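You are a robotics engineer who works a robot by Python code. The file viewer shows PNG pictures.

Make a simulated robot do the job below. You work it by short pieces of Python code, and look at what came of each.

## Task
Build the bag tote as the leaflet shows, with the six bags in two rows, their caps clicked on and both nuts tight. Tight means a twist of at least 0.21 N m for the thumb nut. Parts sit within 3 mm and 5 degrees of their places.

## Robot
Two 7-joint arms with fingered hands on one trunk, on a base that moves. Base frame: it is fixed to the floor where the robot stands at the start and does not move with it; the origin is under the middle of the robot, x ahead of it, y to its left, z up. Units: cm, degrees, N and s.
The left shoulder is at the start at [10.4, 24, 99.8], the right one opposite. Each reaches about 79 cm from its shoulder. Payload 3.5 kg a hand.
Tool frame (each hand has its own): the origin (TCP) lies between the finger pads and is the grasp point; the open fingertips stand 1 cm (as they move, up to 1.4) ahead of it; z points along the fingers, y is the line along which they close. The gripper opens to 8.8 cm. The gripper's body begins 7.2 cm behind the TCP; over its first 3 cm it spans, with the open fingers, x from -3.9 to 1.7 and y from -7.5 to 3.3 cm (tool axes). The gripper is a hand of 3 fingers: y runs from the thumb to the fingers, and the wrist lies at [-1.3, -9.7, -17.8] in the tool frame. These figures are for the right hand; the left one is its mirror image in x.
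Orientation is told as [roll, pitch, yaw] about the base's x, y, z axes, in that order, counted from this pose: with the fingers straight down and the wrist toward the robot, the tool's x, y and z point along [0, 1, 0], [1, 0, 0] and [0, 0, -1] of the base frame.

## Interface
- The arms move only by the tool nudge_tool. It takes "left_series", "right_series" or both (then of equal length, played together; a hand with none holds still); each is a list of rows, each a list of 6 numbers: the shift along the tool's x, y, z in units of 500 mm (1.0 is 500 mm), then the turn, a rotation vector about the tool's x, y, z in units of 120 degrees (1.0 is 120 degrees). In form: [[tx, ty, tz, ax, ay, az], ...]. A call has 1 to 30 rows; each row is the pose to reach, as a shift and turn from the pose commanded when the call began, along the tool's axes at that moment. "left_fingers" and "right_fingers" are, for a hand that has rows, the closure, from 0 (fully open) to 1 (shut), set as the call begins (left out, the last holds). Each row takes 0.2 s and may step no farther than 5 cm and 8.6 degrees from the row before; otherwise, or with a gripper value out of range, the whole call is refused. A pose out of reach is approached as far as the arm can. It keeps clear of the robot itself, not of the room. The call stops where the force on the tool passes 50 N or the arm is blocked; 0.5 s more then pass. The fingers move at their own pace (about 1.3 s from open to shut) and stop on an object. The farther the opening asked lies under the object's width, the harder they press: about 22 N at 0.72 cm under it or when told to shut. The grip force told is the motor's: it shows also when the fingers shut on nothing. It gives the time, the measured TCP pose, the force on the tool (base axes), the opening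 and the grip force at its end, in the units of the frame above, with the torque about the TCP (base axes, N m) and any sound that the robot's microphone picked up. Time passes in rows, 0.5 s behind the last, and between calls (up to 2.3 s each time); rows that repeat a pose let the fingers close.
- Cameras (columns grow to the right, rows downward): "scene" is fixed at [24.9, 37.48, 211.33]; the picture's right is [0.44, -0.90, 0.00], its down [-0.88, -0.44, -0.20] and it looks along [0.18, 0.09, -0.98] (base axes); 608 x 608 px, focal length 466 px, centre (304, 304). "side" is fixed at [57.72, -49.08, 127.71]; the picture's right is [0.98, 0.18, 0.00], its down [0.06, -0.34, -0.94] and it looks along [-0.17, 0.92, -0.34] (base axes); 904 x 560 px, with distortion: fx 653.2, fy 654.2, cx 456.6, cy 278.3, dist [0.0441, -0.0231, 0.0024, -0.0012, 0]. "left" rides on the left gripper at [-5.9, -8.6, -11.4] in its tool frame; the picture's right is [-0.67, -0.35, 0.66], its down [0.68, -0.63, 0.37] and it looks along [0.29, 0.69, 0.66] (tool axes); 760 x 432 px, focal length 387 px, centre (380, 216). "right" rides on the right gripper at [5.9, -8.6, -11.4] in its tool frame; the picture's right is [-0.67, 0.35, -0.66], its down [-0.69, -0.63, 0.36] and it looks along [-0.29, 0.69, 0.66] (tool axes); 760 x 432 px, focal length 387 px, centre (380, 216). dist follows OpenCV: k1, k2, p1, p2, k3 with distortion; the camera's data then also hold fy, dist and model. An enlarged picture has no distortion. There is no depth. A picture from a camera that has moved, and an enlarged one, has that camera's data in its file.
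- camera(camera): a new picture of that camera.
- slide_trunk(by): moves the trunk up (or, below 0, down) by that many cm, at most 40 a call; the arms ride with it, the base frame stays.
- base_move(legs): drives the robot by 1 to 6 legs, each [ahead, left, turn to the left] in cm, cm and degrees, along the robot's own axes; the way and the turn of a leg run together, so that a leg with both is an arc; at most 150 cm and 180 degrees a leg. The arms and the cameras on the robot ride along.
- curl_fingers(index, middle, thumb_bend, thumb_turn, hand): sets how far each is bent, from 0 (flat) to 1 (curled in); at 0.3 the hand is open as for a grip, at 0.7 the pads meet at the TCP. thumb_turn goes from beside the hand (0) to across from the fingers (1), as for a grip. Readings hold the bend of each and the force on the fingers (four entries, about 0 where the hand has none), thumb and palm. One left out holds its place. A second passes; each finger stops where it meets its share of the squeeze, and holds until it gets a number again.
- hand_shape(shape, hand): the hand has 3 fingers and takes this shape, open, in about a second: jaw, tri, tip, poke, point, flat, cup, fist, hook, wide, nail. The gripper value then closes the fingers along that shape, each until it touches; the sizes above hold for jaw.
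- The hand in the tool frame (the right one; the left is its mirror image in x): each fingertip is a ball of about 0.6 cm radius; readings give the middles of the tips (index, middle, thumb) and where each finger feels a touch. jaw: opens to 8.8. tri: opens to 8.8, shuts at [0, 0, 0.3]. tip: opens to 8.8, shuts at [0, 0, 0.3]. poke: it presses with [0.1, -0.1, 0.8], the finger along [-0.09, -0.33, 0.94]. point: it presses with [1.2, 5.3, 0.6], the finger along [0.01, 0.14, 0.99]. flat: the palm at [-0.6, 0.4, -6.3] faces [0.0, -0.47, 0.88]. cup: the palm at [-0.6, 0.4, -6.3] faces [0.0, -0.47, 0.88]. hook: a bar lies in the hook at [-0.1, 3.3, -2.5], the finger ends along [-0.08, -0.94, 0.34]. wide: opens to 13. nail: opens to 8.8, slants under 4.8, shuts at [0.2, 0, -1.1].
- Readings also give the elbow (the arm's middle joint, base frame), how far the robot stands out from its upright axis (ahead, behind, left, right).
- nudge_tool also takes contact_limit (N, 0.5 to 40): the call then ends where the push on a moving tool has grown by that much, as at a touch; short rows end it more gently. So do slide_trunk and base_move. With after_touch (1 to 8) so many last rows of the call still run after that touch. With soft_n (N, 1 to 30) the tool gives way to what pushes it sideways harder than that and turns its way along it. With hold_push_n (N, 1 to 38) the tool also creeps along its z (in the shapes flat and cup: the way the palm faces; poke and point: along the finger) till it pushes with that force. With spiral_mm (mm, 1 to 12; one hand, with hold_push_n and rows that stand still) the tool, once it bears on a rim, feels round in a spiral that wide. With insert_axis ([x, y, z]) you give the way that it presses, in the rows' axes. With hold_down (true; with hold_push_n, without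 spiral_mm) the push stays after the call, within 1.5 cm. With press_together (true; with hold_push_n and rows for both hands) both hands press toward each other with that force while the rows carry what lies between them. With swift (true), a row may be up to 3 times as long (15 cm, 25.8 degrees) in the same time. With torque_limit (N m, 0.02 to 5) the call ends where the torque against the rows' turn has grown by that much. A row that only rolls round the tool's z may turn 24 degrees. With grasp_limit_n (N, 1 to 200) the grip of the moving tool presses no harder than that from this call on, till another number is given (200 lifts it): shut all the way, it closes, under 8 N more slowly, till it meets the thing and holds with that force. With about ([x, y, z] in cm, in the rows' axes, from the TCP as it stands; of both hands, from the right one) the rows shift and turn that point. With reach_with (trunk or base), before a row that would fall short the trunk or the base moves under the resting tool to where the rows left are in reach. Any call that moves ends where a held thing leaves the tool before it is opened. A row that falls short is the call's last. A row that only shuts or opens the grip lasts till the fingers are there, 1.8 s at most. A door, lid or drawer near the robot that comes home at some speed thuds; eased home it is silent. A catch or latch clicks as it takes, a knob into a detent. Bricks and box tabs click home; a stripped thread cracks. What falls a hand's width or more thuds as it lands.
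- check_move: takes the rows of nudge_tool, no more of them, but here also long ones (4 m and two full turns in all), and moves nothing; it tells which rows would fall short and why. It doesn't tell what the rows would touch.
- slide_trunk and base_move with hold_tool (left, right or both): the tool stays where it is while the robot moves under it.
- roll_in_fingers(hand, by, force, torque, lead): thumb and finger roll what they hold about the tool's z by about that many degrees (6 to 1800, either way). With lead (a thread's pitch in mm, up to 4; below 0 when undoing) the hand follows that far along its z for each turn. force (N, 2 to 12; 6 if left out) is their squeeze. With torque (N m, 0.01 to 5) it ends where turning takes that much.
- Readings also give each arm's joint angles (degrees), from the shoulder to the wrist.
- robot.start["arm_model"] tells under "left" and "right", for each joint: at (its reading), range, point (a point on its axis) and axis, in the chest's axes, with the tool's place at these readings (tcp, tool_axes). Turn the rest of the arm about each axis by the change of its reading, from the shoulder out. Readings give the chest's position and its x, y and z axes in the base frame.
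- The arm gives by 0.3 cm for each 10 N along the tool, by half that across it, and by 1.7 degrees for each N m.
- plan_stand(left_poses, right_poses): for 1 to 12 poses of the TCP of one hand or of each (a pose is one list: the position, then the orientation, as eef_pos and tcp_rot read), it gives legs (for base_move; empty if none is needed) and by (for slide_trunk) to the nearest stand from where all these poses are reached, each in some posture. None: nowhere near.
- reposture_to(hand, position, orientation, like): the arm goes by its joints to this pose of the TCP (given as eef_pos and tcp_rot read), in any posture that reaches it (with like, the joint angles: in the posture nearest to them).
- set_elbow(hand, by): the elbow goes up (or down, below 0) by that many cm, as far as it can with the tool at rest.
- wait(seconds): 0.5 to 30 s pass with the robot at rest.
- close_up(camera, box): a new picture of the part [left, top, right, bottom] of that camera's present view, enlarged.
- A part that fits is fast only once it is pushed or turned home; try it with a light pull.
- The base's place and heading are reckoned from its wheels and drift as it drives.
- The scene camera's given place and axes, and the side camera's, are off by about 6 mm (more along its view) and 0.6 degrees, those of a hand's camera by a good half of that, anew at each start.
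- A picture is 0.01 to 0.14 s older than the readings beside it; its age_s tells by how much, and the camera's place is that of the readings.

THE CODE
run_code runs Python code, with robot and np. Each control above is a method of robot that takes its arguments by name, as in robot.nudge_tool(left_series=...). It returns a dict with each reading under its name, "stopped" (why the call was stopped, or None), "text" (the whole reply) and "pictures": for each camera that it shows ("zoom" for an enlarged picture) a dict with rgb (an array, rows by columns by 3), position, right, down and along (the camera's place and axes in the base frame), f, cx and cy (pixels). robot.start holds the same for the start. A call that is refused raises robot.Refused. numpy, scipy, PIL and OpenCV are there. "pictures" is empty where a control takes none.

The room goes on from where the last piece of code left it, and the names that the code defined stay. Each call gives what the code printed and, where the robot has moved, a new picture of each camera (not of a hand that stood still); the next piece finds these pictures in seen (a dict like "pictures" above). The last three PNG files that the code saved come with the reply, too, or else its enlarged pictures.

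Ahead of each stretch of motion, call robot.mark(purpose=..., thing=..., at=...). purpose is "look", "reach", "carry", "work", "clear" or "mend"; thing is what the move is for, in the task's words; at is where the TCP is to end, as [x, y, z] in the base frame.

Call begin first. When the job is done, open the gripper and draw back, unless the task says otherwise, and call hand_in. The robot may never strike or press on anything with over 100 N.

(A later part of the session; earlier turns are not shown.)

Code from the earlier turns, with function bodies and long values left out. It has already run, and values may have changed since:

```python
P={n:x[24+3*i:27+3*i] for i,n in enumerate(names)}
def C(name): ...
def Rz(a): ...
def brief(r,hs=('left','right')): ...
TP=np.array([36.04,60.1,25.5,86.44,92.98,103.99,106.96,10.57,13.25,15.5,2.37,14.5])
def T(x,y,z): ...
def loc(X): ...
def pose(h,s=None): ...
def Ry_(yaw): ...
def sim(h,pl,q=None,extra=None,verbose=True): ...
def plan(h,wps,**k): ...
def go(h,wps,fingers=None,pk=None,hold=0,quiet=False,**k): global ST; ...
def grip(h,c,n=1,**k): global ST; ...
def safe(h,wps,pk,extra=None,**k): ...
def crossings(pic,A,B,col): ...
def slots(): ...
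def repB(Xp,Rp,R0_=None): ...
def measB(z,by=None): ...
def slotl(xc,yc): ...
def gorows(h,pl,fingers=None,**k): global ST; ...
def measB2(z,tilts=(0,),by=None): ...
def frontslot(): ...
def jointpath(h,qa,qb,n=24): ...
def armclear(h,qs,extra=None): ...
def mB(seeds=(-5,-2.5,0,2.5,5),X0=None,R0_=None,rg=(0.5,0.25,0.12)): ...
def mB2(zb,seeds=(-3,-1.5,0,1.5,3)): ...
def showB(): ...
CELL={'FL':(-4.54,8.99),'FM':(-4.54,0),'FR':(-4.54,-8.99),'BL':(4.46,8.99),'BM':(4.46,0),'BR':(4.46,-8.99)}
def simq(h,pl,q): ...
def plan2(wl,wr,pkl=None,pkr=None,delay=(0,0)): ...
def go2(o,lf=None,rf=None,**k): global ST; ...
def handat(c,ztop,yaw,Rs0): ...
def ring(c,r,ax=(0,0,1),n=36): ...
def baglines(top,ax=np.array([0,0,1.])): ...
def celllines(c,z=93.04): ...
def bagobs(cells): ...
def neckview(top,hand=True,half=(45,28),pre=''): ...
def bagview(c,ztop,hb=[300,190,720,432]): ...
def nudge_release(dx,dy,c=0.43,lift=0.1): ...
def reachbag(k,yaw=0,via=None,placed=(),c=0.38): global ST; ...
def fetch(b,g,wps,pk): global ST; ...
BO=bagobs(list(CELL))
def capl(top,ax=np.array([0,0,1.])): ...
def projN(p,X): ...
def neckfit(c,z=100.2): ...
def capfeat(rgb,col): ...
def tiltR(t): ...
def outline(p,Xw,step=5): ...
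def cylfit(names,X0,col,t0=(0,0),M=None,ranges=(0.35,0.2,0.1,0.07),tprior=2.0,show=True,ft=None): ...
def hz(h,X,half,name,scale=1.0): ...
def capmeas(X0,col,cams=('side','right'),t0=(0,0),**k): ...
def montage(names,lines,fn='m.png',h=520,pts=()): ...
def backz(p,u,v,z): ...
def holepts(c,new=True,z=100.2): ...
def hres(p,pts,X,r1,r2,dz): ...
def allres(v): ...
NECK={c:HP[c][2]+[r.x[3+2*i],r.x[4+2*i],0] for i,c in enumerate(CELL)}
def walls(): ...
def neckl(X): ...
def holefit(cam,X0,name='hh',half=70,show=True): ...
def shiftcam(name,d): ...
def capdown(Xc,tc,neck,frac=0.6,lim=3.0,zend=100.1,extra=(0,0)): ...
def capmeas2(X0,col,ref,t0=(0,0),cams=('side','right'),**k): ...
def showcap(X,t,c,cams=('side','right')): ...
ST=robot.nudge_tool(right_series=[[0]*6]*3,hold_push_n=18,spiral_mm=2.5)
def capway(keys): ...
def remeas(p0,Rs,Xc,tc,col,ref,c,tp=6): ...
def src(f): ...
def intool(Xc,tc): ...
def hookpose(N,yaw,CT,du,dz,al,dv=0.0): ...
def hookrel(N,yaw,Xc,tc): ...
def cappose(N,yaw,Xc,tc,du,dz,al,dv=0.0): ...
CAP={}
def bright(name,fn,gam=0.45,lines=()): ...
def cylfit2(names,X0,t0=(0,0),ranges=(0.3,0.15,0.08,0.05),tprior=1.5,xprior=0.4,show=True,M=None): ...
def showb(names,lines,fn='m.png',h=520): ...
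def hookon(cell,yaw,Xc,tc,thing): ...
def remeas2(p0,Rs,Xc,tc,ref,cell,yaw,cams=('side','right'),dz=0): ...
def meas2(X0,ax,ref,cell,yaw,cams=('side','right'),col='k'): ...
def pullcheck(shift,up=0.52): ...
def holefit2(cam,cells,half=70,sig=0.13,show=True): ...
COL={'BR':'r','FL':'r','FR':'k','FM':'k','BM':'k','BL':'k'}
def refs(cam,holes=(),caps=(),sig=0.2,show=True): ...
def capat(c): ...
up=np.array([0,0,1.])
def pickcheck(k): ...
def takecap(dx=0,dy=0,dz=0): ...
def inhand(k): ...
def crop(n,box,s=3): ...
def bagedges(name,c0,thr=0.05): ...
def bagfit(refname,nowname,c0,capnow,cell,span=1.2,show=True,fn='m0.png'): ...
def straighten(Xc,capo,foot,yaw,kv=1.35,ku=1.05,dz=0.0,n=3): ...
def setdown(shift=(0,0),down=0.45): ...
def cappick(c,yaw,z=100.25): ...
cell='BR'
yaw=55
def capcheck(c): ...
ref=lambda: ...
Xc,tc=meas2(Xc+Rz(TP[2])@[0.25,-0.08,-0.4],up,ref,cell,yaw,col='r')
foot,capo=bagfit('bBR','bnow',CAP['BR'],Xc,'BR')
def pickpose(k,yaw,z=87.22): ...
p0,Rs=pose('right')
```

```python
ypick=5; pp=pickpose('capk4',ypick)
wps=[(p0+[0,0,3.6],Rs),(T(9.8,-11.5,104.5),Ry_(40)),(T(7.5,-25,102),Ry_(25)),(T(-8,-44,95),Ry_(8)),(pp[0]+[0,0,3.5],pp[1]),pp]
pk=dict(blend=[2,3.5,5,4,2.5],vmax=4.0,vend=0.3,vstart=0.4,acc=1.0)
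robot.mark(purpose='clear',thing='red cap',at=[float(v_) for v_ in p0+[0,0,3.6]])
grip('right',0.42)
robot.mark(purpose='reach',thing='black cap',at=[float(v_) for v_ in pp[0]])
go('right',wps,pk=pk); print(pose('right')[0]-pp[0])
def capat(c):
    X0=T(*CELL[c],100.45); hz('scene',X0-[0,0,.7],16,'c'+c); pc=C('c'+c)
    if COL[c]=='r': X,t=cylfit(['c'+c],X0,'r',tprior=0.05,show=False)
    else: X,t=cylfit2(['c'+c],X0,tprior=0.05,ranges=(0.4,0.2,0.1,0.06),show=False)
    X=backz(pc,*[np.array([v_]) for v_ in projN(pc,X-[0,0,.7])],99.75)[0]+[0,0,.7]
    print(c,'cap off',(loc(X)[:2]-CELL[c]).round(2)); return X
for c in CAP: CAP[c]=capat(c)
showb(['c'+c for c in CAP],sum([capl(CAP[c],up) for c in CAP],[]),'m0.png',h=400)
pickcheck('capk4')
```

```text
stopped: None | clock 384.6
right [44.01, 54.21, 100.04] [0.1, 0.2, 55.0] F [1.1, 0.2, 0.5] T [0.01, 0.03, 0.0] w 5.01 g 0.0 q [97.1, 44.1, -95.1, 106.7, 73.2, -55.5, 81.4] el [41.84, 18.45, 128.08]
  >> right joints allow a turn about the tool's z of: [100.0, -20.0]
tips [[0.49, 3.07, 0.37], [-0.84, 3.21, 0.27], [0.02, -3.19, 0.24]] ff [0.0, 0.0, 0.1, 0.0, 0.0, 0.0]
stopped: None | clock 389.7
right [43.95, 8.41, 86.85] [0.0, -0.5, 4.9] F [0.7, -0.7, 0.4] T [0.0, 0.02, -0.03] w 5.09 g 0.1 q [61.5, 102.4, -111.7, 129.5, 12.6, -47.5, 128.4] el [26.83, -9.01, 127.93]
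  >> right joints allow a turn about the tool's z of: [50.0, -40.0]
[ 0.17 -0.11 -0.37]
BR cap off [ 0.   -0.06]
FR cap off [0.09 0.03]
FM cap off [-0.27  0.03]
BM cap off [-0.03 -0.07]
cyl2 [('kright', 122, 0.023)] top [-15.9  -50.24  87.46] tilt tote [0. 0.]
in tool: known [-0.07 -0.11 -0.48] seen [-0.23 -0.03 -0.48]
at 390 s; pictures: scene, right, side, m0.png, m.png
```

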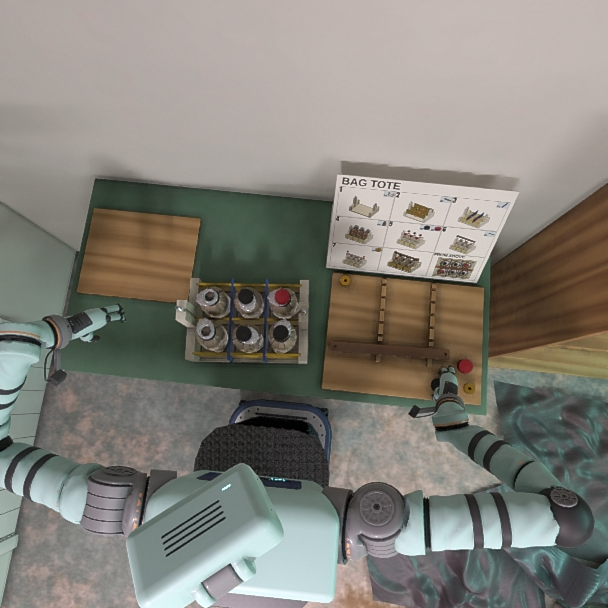

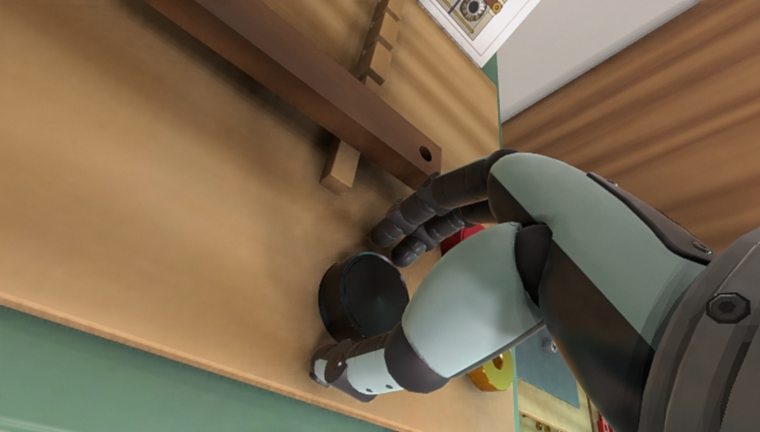

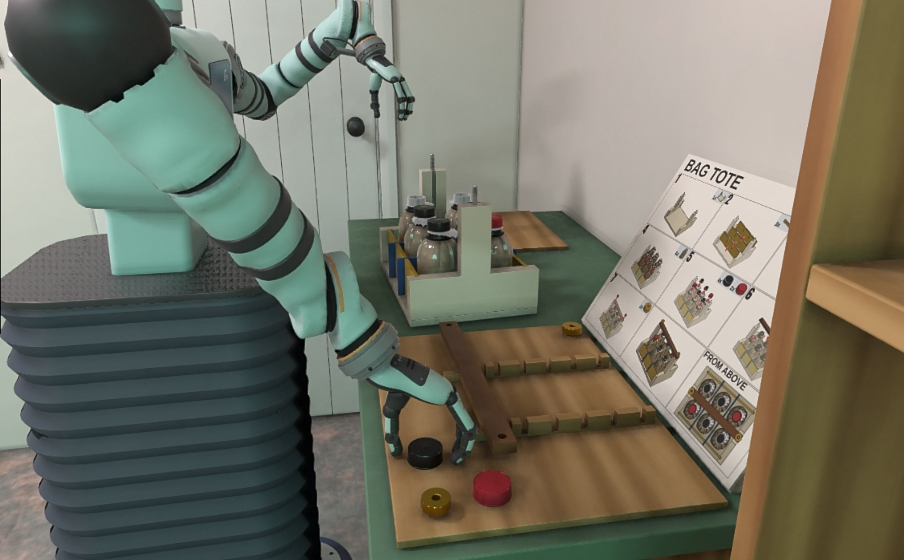

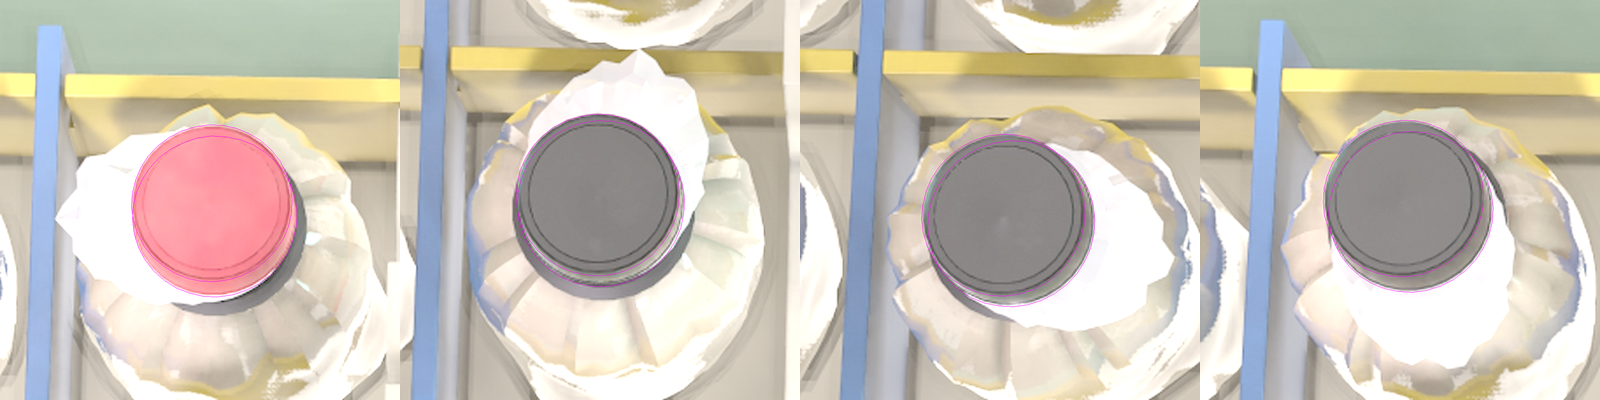

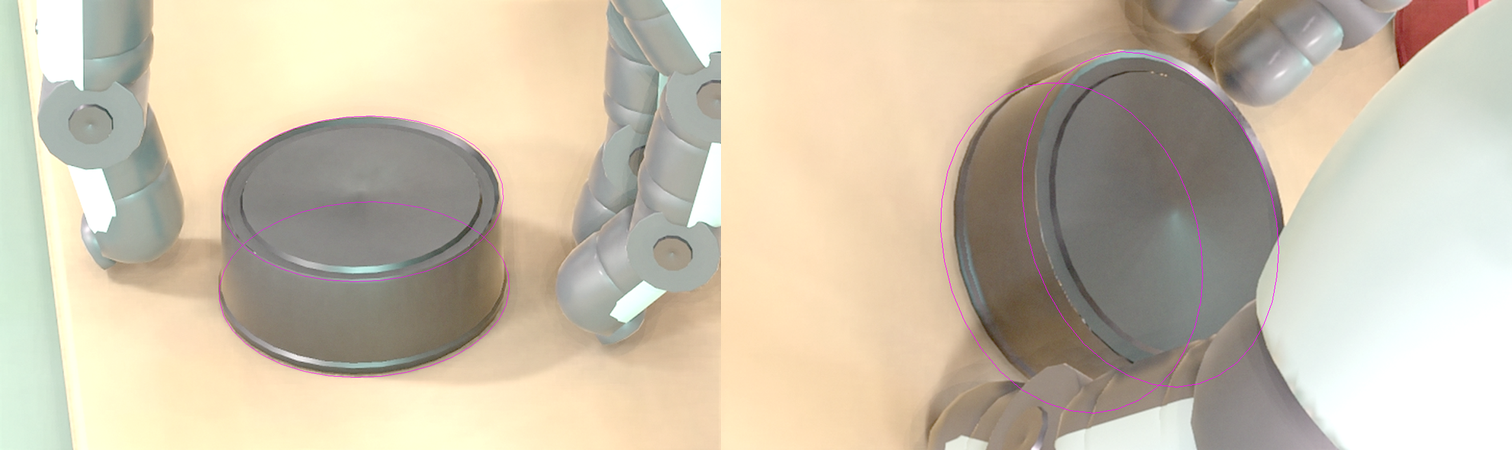

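```python
pP,RP=takecap(0,-0.05,0.06); CT=inhand('capk4')
cell='BL'; NB=NECK[cell]-[0,0,0.04]
for yaw in (36,50,65):
    hp=hookpose(NB,yaw,CT,0.3,0.8,10)
    wps=[(pP+[0,0,3.5],RP),(T(-8,-44,95),Ry_(8)),(T(7.5,-25,102),Ry_(22)),(T(9.8,-11.5,104.7),Ry_(yaw*0.5+15)),(hp[0]+[0,0,2.5],hp[1]),hp]; pk=dict(blend=[2.5,4,5,4,1.8],vmax=4.1,vend=0.3,vstart=0.4,acc=1.0)
    safe('right',wps,pk,extra=BO,held={'cap':([-.2,0,0.2],[-.2,0,0.4],2.0)})
    pl,rows=plan('right',wps,**pk); print(robot.check_move(right_series=rows)['text'][:100])
    sim('right',pl+[hookpose(NB,yaw,CT,0,-1.3,0)],extra=BO)
print(loc(pose('left')[0]))
```

```text
stopped: None | clock 392.1
right [43.92, 8.7, 87.1] [0.0, -0.5, 4.9] F [-0.3, 0.8, 0.3] T [0.01, 0.02, 0.01] w 3.03 g 7.5 q [61.6, 102.5, -111.6, 129.9, 12.9, -47.9, 128.3] el [26.8, -9.0, 127.91]
  >> right joints allow a turn about the tool's z of: [50.0, -40.0]
tips [[0.48, 1.95, 0.28], [-1.04, 2.07, 0.26], [-0.08, -2.24, 0.31]] ff [2.9, 3.2, 0.0, 0.0, 6.5, 0.0]
tips centre [-0.44 -0.06  2.21]
cyl2 [('kright', 76, 0.003)] top [-15.79 -50.25  87.28] tilt tote [-0.13  0.4 ]
CT (array([-0.37, -0.09,  1.16]), array([ 0.  ,  0.01, -1.  ])) [-0.3   0.31]
24 rows
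sim q [ 99.   3. -78.  64.  93. -88.  95.] margin 10 err 0.0 elbow uv [ 45.  23. 123.] {}
hand clearance {('th', 'postL'): 3.4, ('th', 'bagBL'): 1.0, ('th', 'bagBM'): 3.3, ('th', 'bagBR'): 3.3, ('fi', 'bagBL'): -0.1, ('fi', 'bagBM'): 3.2, ('fi2', 'bagBL'): 3.1, ('cap', 'postL'): 2.8, ('cap', 'bagBL'): -0.1, ('cap', 'bagBM'): 2.0, ('cap', 'bagBR'): 3.0}
every row is in reach
right fingertips at the last pose, as now bent (base frame): [[37.4, 72.3, 101
sim q [ 97.   6. -84.  75.  79. -85. 108.] margin 10 err 0.0 elbow uv [ 46.  21. 123.] {('palm', 'postL'): np.float64(3.4), ('palm', 'bagBL'): np.float64(3.6)}
24 rows
sim q [ 97.   5. -76.  65.  92. -82.  78.] margin 10 err 0.0 elbow uv [ 46.  22. 123.] {}
hand clearance {('th', 'bagBL'): 0.9, ('th', 'bagBM'): 3.3, ('th', 'bagBR'): 3.3, ('fi', 'bagBL'): -0.2, ('fi', 'bagBM'): 3.2, ('fi2', 'bagBL'): 3.1, ('cap', 'postL'): 2.7, ('cap', 'bagBL'): -0.1, ('cap', 'bagBM'): 2.0, ('cap', 'bagBR'): 3.0}
every row is in reach
right fingertips at the last pose, as now bent (base frame): [[36.8, 72.6, 101
sim q [ 94.  10. -81.  78.  76. -76.  90.] margin 10 err 0.0 elbow uv [ 46.  19. 122.] {('palm', 'postL'): np.float64(3.2), ('palm', 'bagBL'): np.float64(3.6)}
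24 rows
sim q [ 95.   7. -74.  65.  94. -77.  59.] margin 10 err 0.0 elbow uv [ 46.  21. 122.] {}
hand clearance {('th', 'bagBL'): 0.9, ('th', 'bagBM'): 3.3, ('th', 'bagBR'): 3.4, ('fi', 'postL'): 3.1, ('fi', 'bagBL'): -0.2, ('fi', 'bagBM'): 3.1, ('fi2', 'bagBL'): 3.1, ('cap', 'postL'): 2.5, ('cap', 'bagBL'): -0.1, ('cap', 'bagBM'): 2.0, ('cap', 'bagBR'): 3.0}
every row is in reach
right fingertips at the last pose, as now bent (base frame): [[36.2, 72.7, 101
sim q [ 91.  12. -78.  78.  77. -67.  68.] margin 10 err 0.0 elbow uv [ 47.  17. 121.] {('palm', 'postL'): np.float64(2.8), ('palm', 'bagBL'): np.float64(3.6)}
[ -5.88  26.95 113.21]
at 392 s; pictures: scene, right, side, m0.png
```

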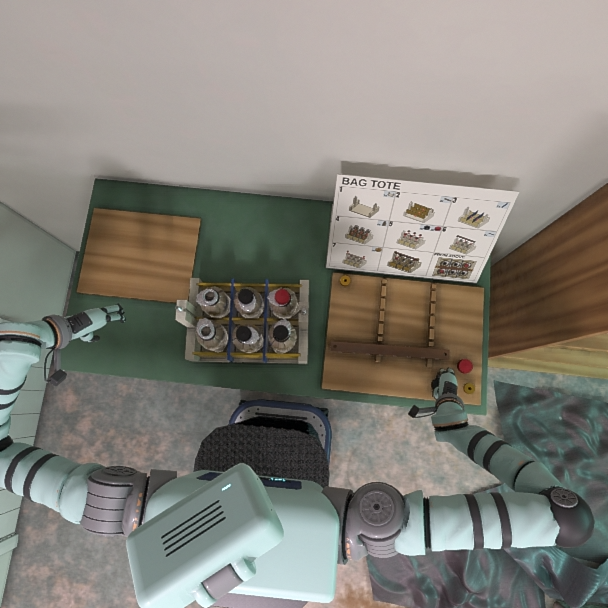

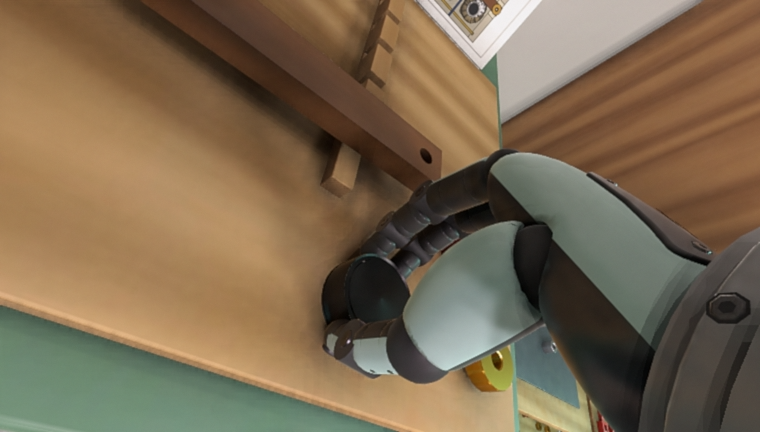

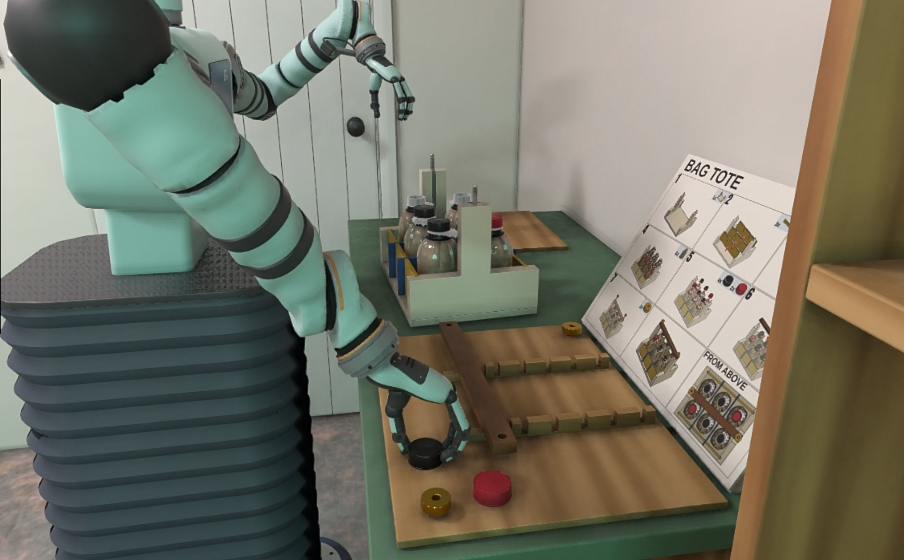

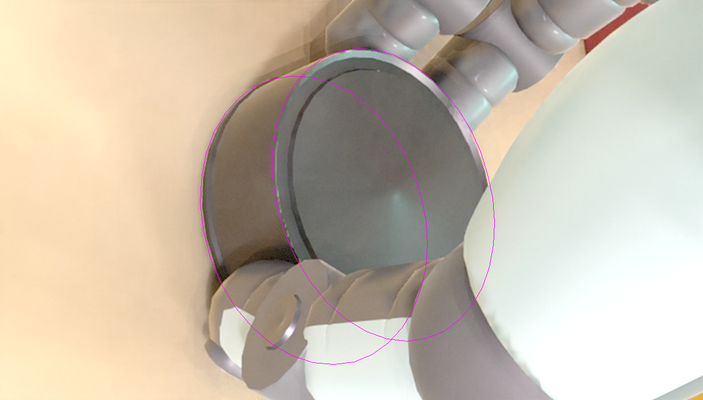

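```python
yaw=45; CT=(np.array([-0.33,-0.03,1.08]),CT[1]); hp=hookpose(NB,yaw,CT,0.3,0.8,10)
wps=[(pP+[0,0,3.5],RP),(T(-8,-44,95),Ry_(8)),(T(7.5,-25,102),Ry_(22)),(T(9.8,-11.5,104.7),Ry_(yaw*0.5+15)),(hp[0]+[0,0,2.5],hp[1]),hp]
robot.mark(purpose='carry',thing='black cap',at=[float(v_) for v_ in hp[0]])
go('right',wps,pk=pk)
p0,Rs=pose('right'); print(p0-hp[0])
ax=Rs@CT[1]; X0=p0+Rs@CT[0]+1.42*ax; t0=np.degrees([-ax[1],ax[0]])
ref=lambda:refs('right',['FL'],[])
d=ref(); Xc,tc=meas2(X0-d,ax,ref,cell,yaw); print('pred',loc(X0),intool(Xc,tc))
hz('left',X0-[0,0,1.2],50,'kleft'); showb(['kleft'],capl(Xc,tiltR(tc)@up)+ring(NB,1.65),'m0.png')
```

```text
stopped: None | clock 398.0
right [36.02, 70.9, 102.11] [0.1, 9.3, 45.0] F [0.4, 0.0, 0.3] T [-0.02, -0.02, 0.01] w 2.9 g 9.6 q [107.8, 7.4, -91.4, 68.2, 101.1, -71.3, 85.2] el [34.4, 36.94, 128.11]
  >> right joints allow a turn about the tool's z of: [30.0, -80.0]
[-0.16  0.11  0.09]
no hole FL
refs [] seen minus known [0. 0. 0.]
no hole FL
refs [] seen minus known [0. 0. 0.]
cyl2 [('kside', 69, 0.014), ('kright', 86, 0.006)] top [  4.81   8.97 102.49] tilt tote [-2.19  9.97]
du 0.21 dv 0.04 dz 0.93  tilt u 10.1 v -1.2
cap top off cell [ 0.35 -0.02]
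pred [  4.8    9.16 102.45] (array([-0.49, -0.1 ,  1.05]), array([-0.02,  0.01, -1.  ]))
at 398 s; pictures: scene, right, side, m.png, m0.png
```

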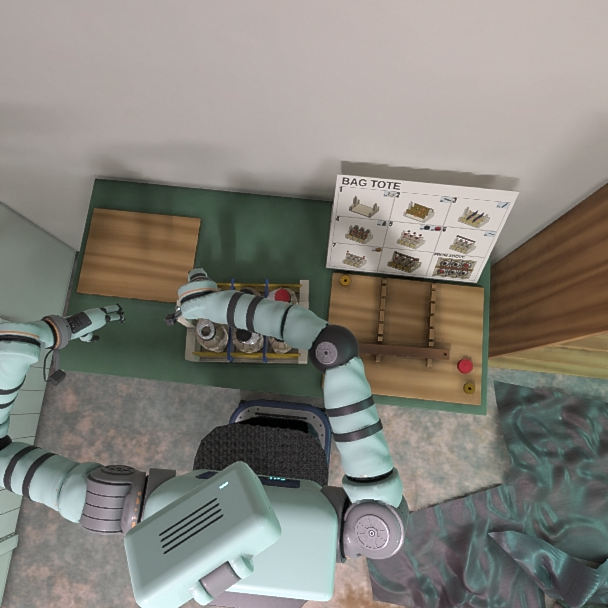

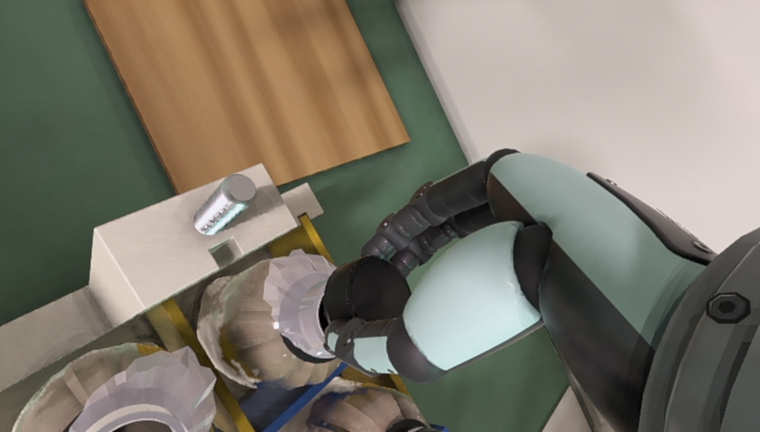

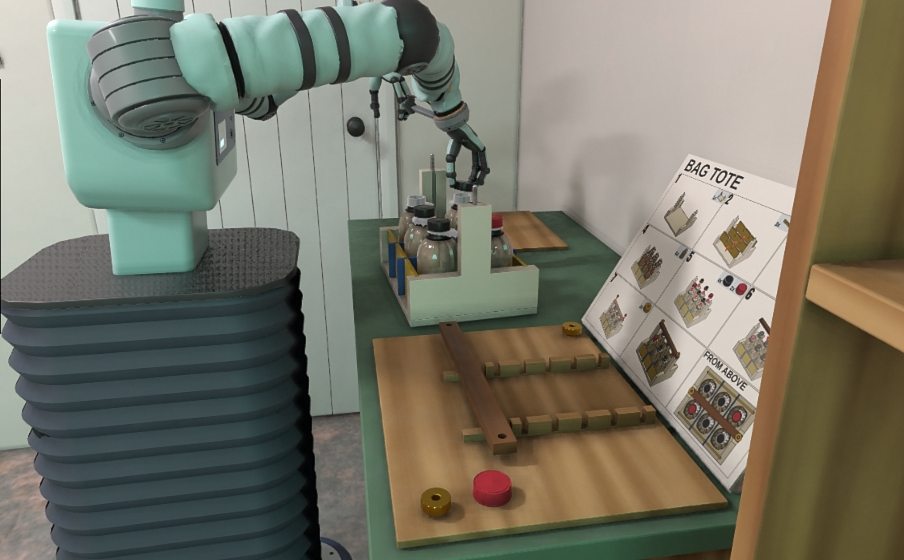

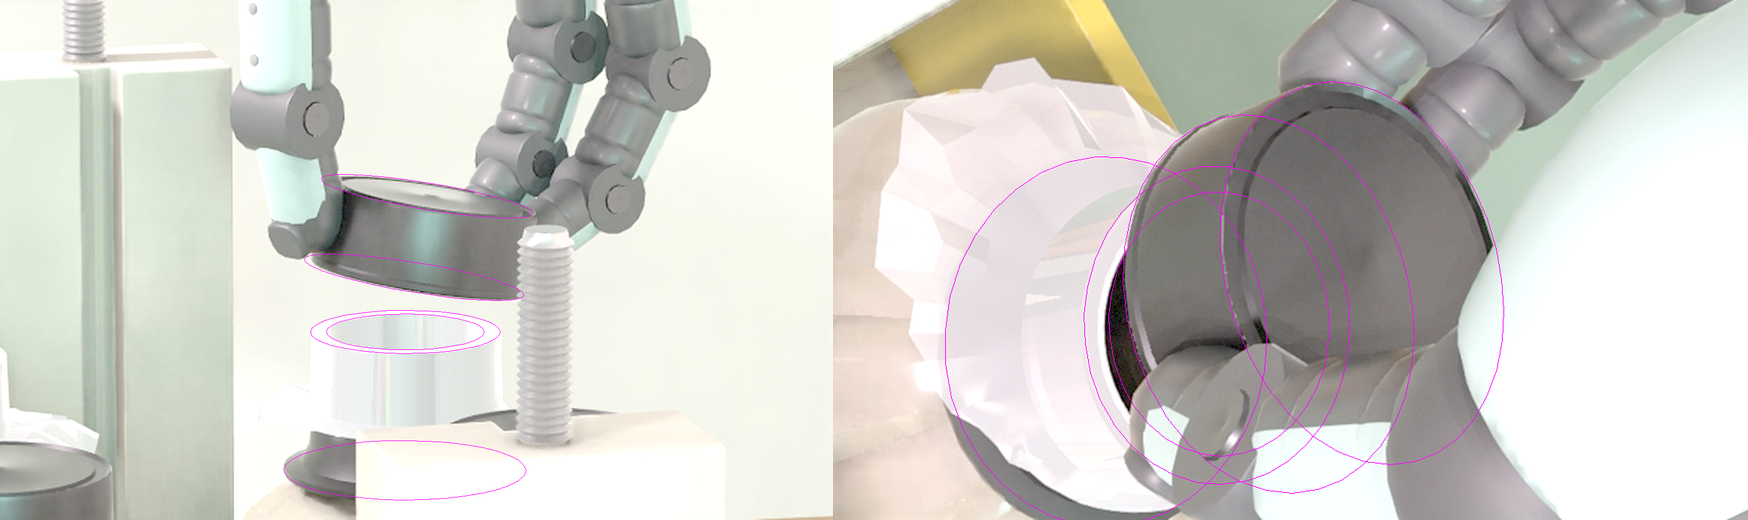

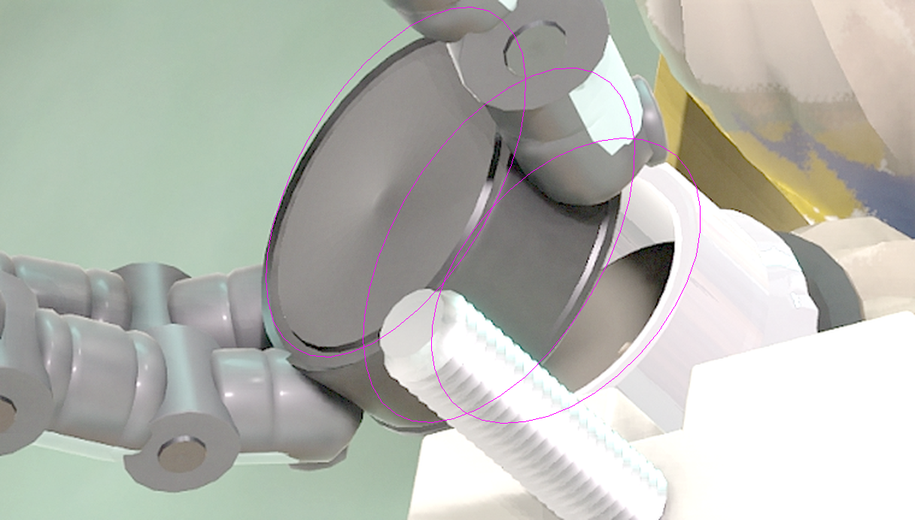

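```python
tc=(np.array(tc)+t0)/2
p0,Rs=hookon(cell,yaw,Xc,tc,'black cap')
ref=lambda:np.zeros(3)
Xc,tc=remeas2(p0,Rs,Xc,tc,ref,cell,yaw,dz=0.1)
hz('scene',T(*CELL[cell],93),38,'bnow'); montage(['bBL','bnow'],[],'m0.png',h=600)
```

```text
stopped: stopped in row 10 (right hand): the force on the tool changed by as much as was asked; the commanded pose now lies on the row's line, as far along as the tool got | clock 400.6
right [35.61, 70.4, 100.89] [-0.7, 1.8, 45.0] F [0.2, -0.1, 0.0] T [0.02, 0.02, -0.01] w 2.95 g 9.4 q [108.6, 9.7, -95.5, 78.3, 87.7, -67.2, 97.9] el [34.99, 36.01, 128.76]
  >> right joints allow a turn about the tool's z of: [30.0, -100.0] | stopped in row 10 (right hand): the force on the tool changed by as much as was asked; the commanded pose now lies on the row's line, as far along as the tool got
read minus asked [-0.14 -0.21  1.11] [5.0, 4.6, 0.0, 0.0, 8.2, 0.1]
cyl2 [('kside', 103, 0.013), ('kright', 94, 0.008)] top [  4.31   8.59 101.26] tilt tote [1.8  3.48]
du -0.21 dv -0.12 dz -0.32  tilt u 2.7 v -2.8
cap top off cell [-0.15 -0.4 ]
at 401 s; pictures: scene, right, side, m.png, m0.png
```

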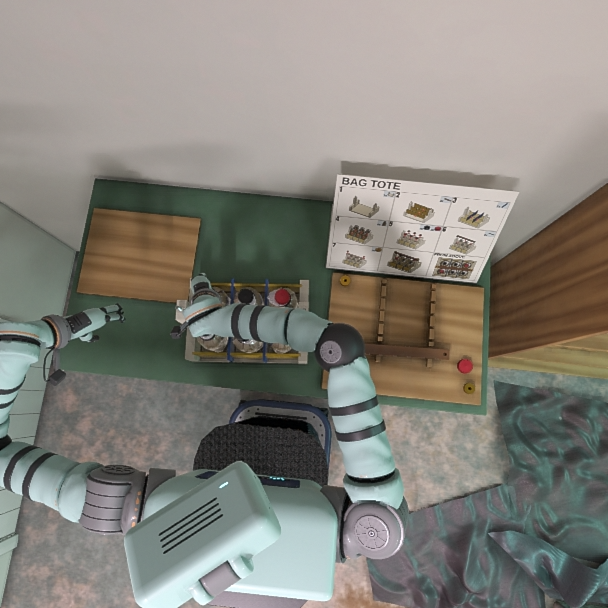

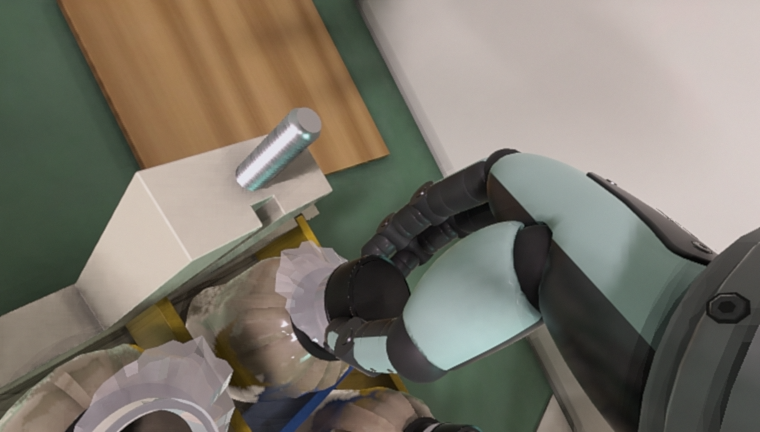

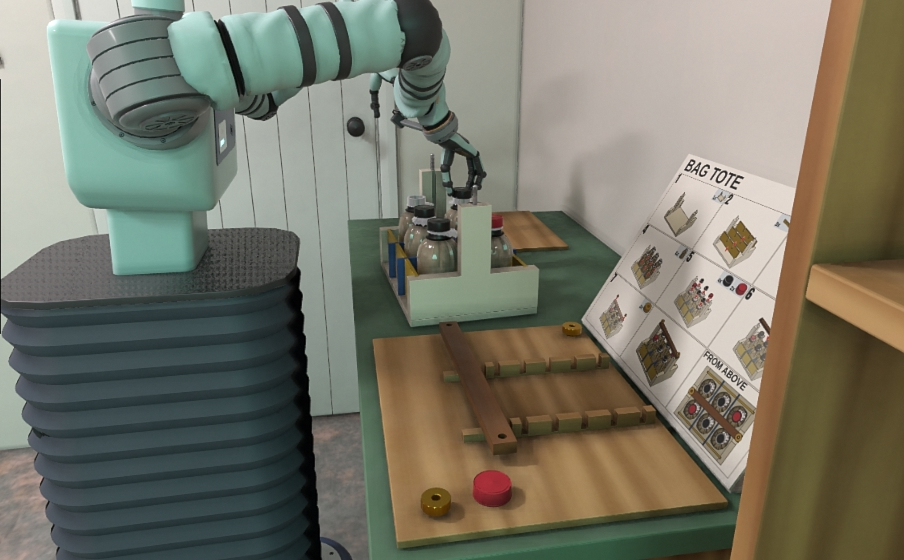

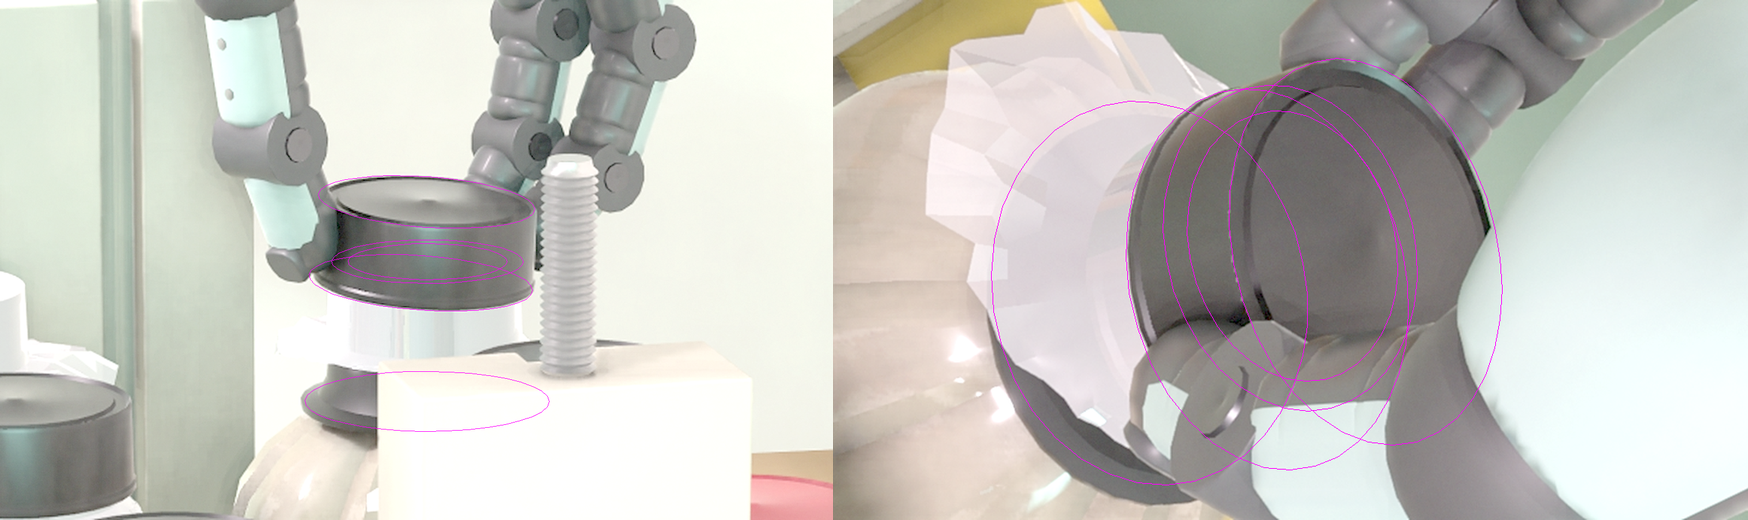

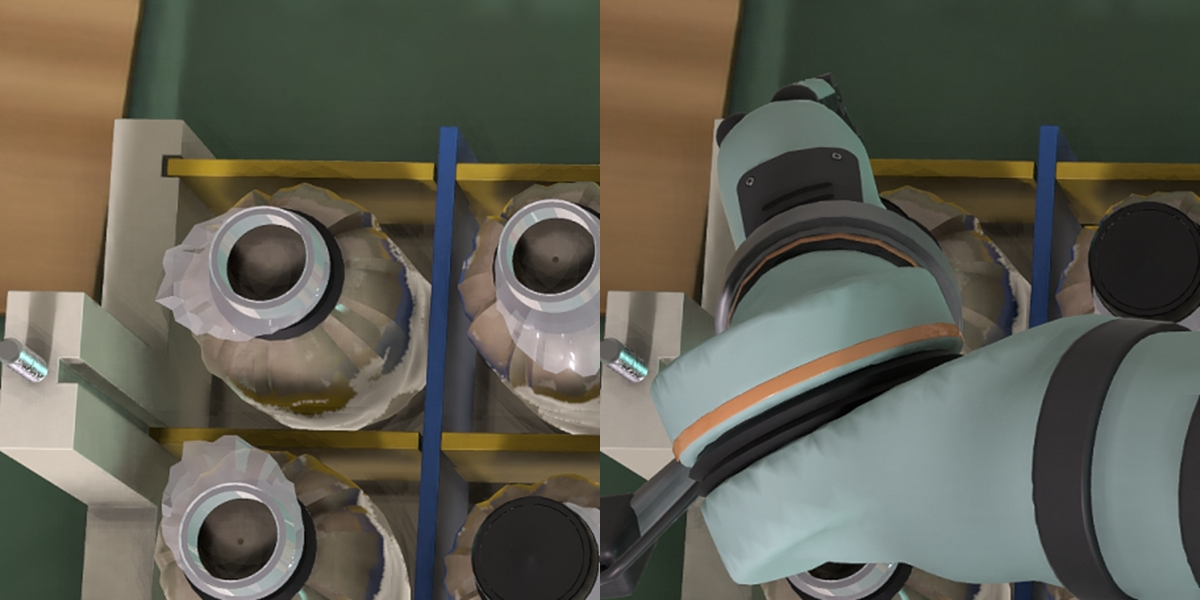

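```python
p0,Rs=pose('right'); tc=np.array(tc)*0.85
pl=[cappose(NB,yaw,Xc,tc,*s) for s in [(-0.17,-0.5,1,-0.1),(-0.1,-0.75,0,-0.07),(-0.05,-1.0,0,-0.04),(-0.04,-1.22,0,-0.04),(-0.04,-1.42,0,-0.04)]]
gorows('right',pl,contact_limit=4.5); brief(ST,('right',)); print('read minus asked',pose('right')[0]-pl[-1][0])
Xc,tc=remeas2(p0,Rs,Xc,tc,ref,cell,yaw,dz=0.1)
```

```text
stopped: stopped in row 5 (right hand): the force on the tool changed by as much as was asked; the commanded pose now lies on the row's line, as far along as the tool got | clock 402.6
right [35.52, 70.48, 100.11] [-2.9, -1.5, 44.9] F [-0.3, 0.7, 1.4] T [-0.01, 0.01, 0.01] w 2.94 g 9.0 q [108.9, 8.1, -97.4, 79.4, 82.6, -67.9, 103.0] el [34.66, 36.75, 128.81]
  >> right joints allow a turn about the tool's z of: [30.0, -100.0] | heard: snap | stopped in row 5 (right hand): the force on the tool changed by as much as was asked; the commanded pose now lies on the row's line, as far along as the tool got
read minus asked [-0.08 -0.1   0.34]
cyl2 [('kside', 103, 0.008), ('kright', 92, 0.012)] top [  4.28   8.77 100.47] tilt tote [ 0.32 -0.31]
du -0.10 dv -0.00 dz -1.11  tilt u -0.4 v -0.2
cap top off cell [-0.18 -0.22]
at 403 s; pictures: scene, right, side, m.png
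```

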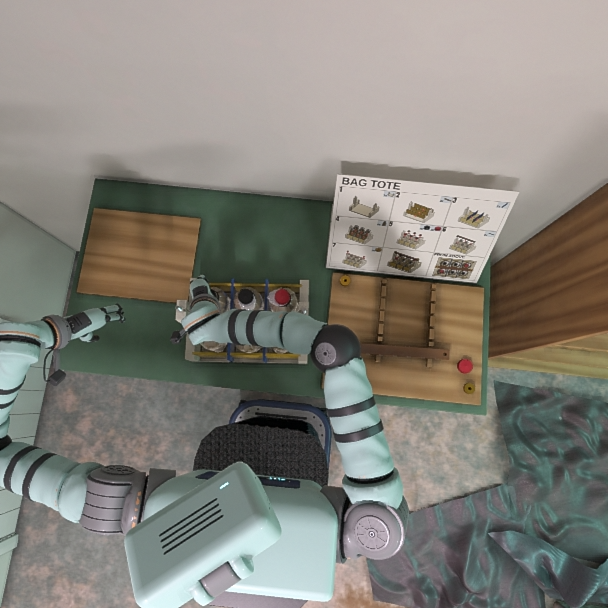

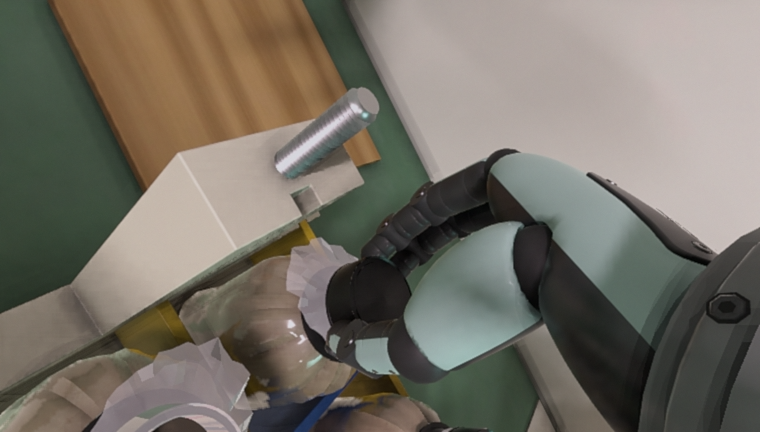

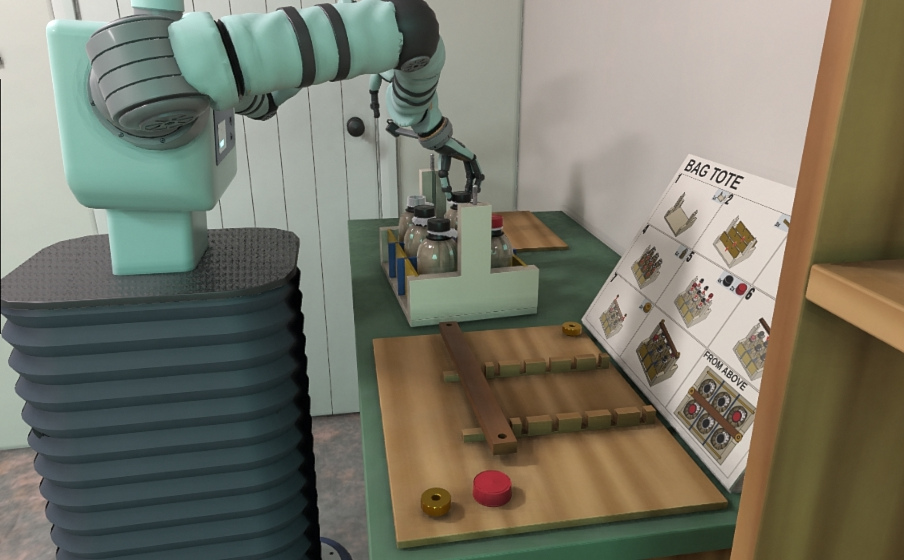

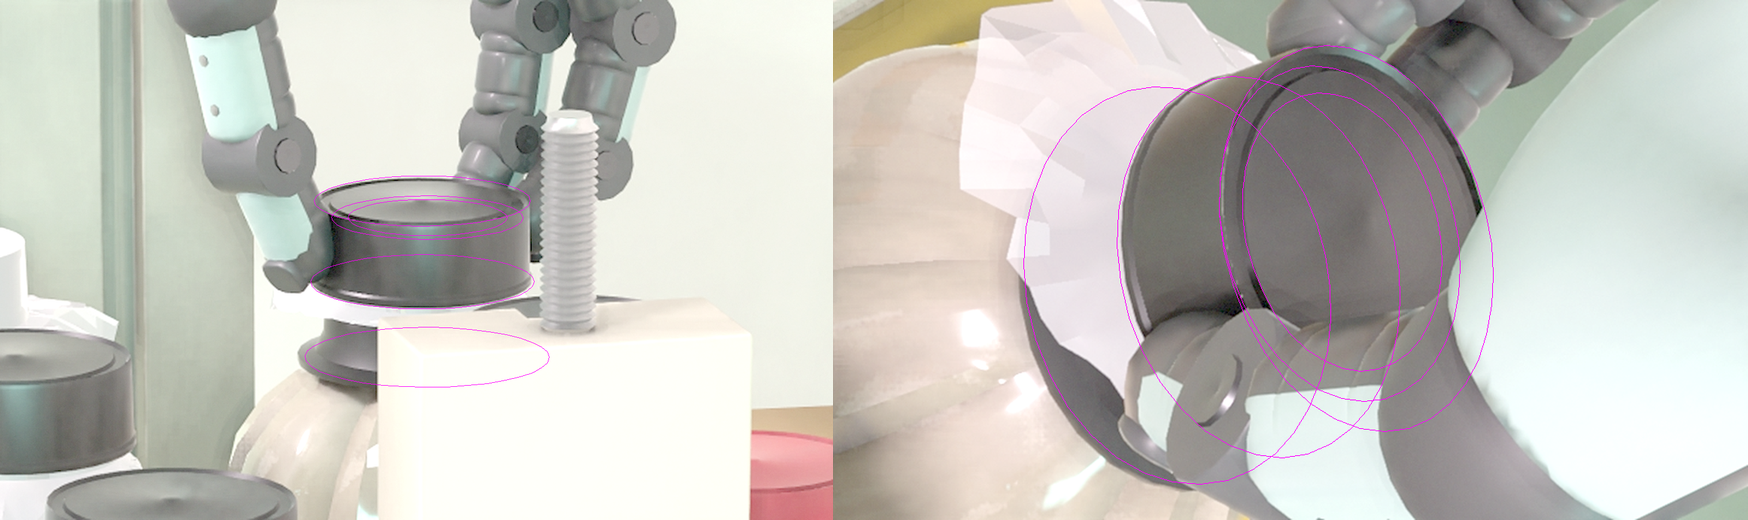

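```python
hz('scene',T(*CELL[cell],93),38,'bstand'); hz('left',T(*CELL[cell],92),110,'lstand')
print(bagfit('bBL','bstand',NECK['BL'],Xc,'BL',show=False))
Xs0=Xc.copy()
p0,Rs=pullcheck((0.06,0.1),0.42)
Xc,tc=remeas2(p0,Rs,Xc,np.zeros(2),ref,cell,yaw,dz=-0.1)
hz('scene',T(*CELL[cell],93),38,'bnow'); foot,capo=bagfit('bBL','bnow',NECK['BL'],Xc,'BL'); print(foot,capo)
hz('left',T(*CELL[cell],92),110,'lnow'); montage(['lstand','lnow'],[],'m1.png',h=500)
```

```text
foot off [-0.2  -0.04] refined [-0.19 -0.11  0.11 -0.03  0.08] score 0.337 0.34 median 0.089 1520
(array([-0.19, -0.11]), array([-0.21, -0.15]))
stopped: None | clock 403.4
right [35.59, 70.51, 100.21] [-2.9, -1.6, 44.9] F [-0.3, 0.1, -2.9] T [-0.02, 0.02, 0.01] w 2.95 g 8.8 q [109.0, 8.4, -97.3, 79.7, 82.7, -68.0, 103.0] el [34.56, 36.63, 128.71]
  >> right joints allow a turn about the tool's z of: [30.0, -100.0]
moved [ 0.08 -0.    0.1 ]
cyl2 [('kside', 101, 0.006), ('kright', 85, 0.008)] top [  4.36   8.78 100.59] tilt tote [ 1.66 -0.6 ]
du -0.01 dv 0.01 dz -0.99  tilt u -1.1 v -1.4
cap top off cell [-0.1  -0.21]
foot off [0.   0.32] refined [-0.03  0.35  0.05 -0.01 -0.02] score 0.266 0.26 median 0.089 1520
[-0.03  0.35] [-0.11 -0.22]
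at 404 s; pictures: scene, side, m.png, m0.png, m1.png
```

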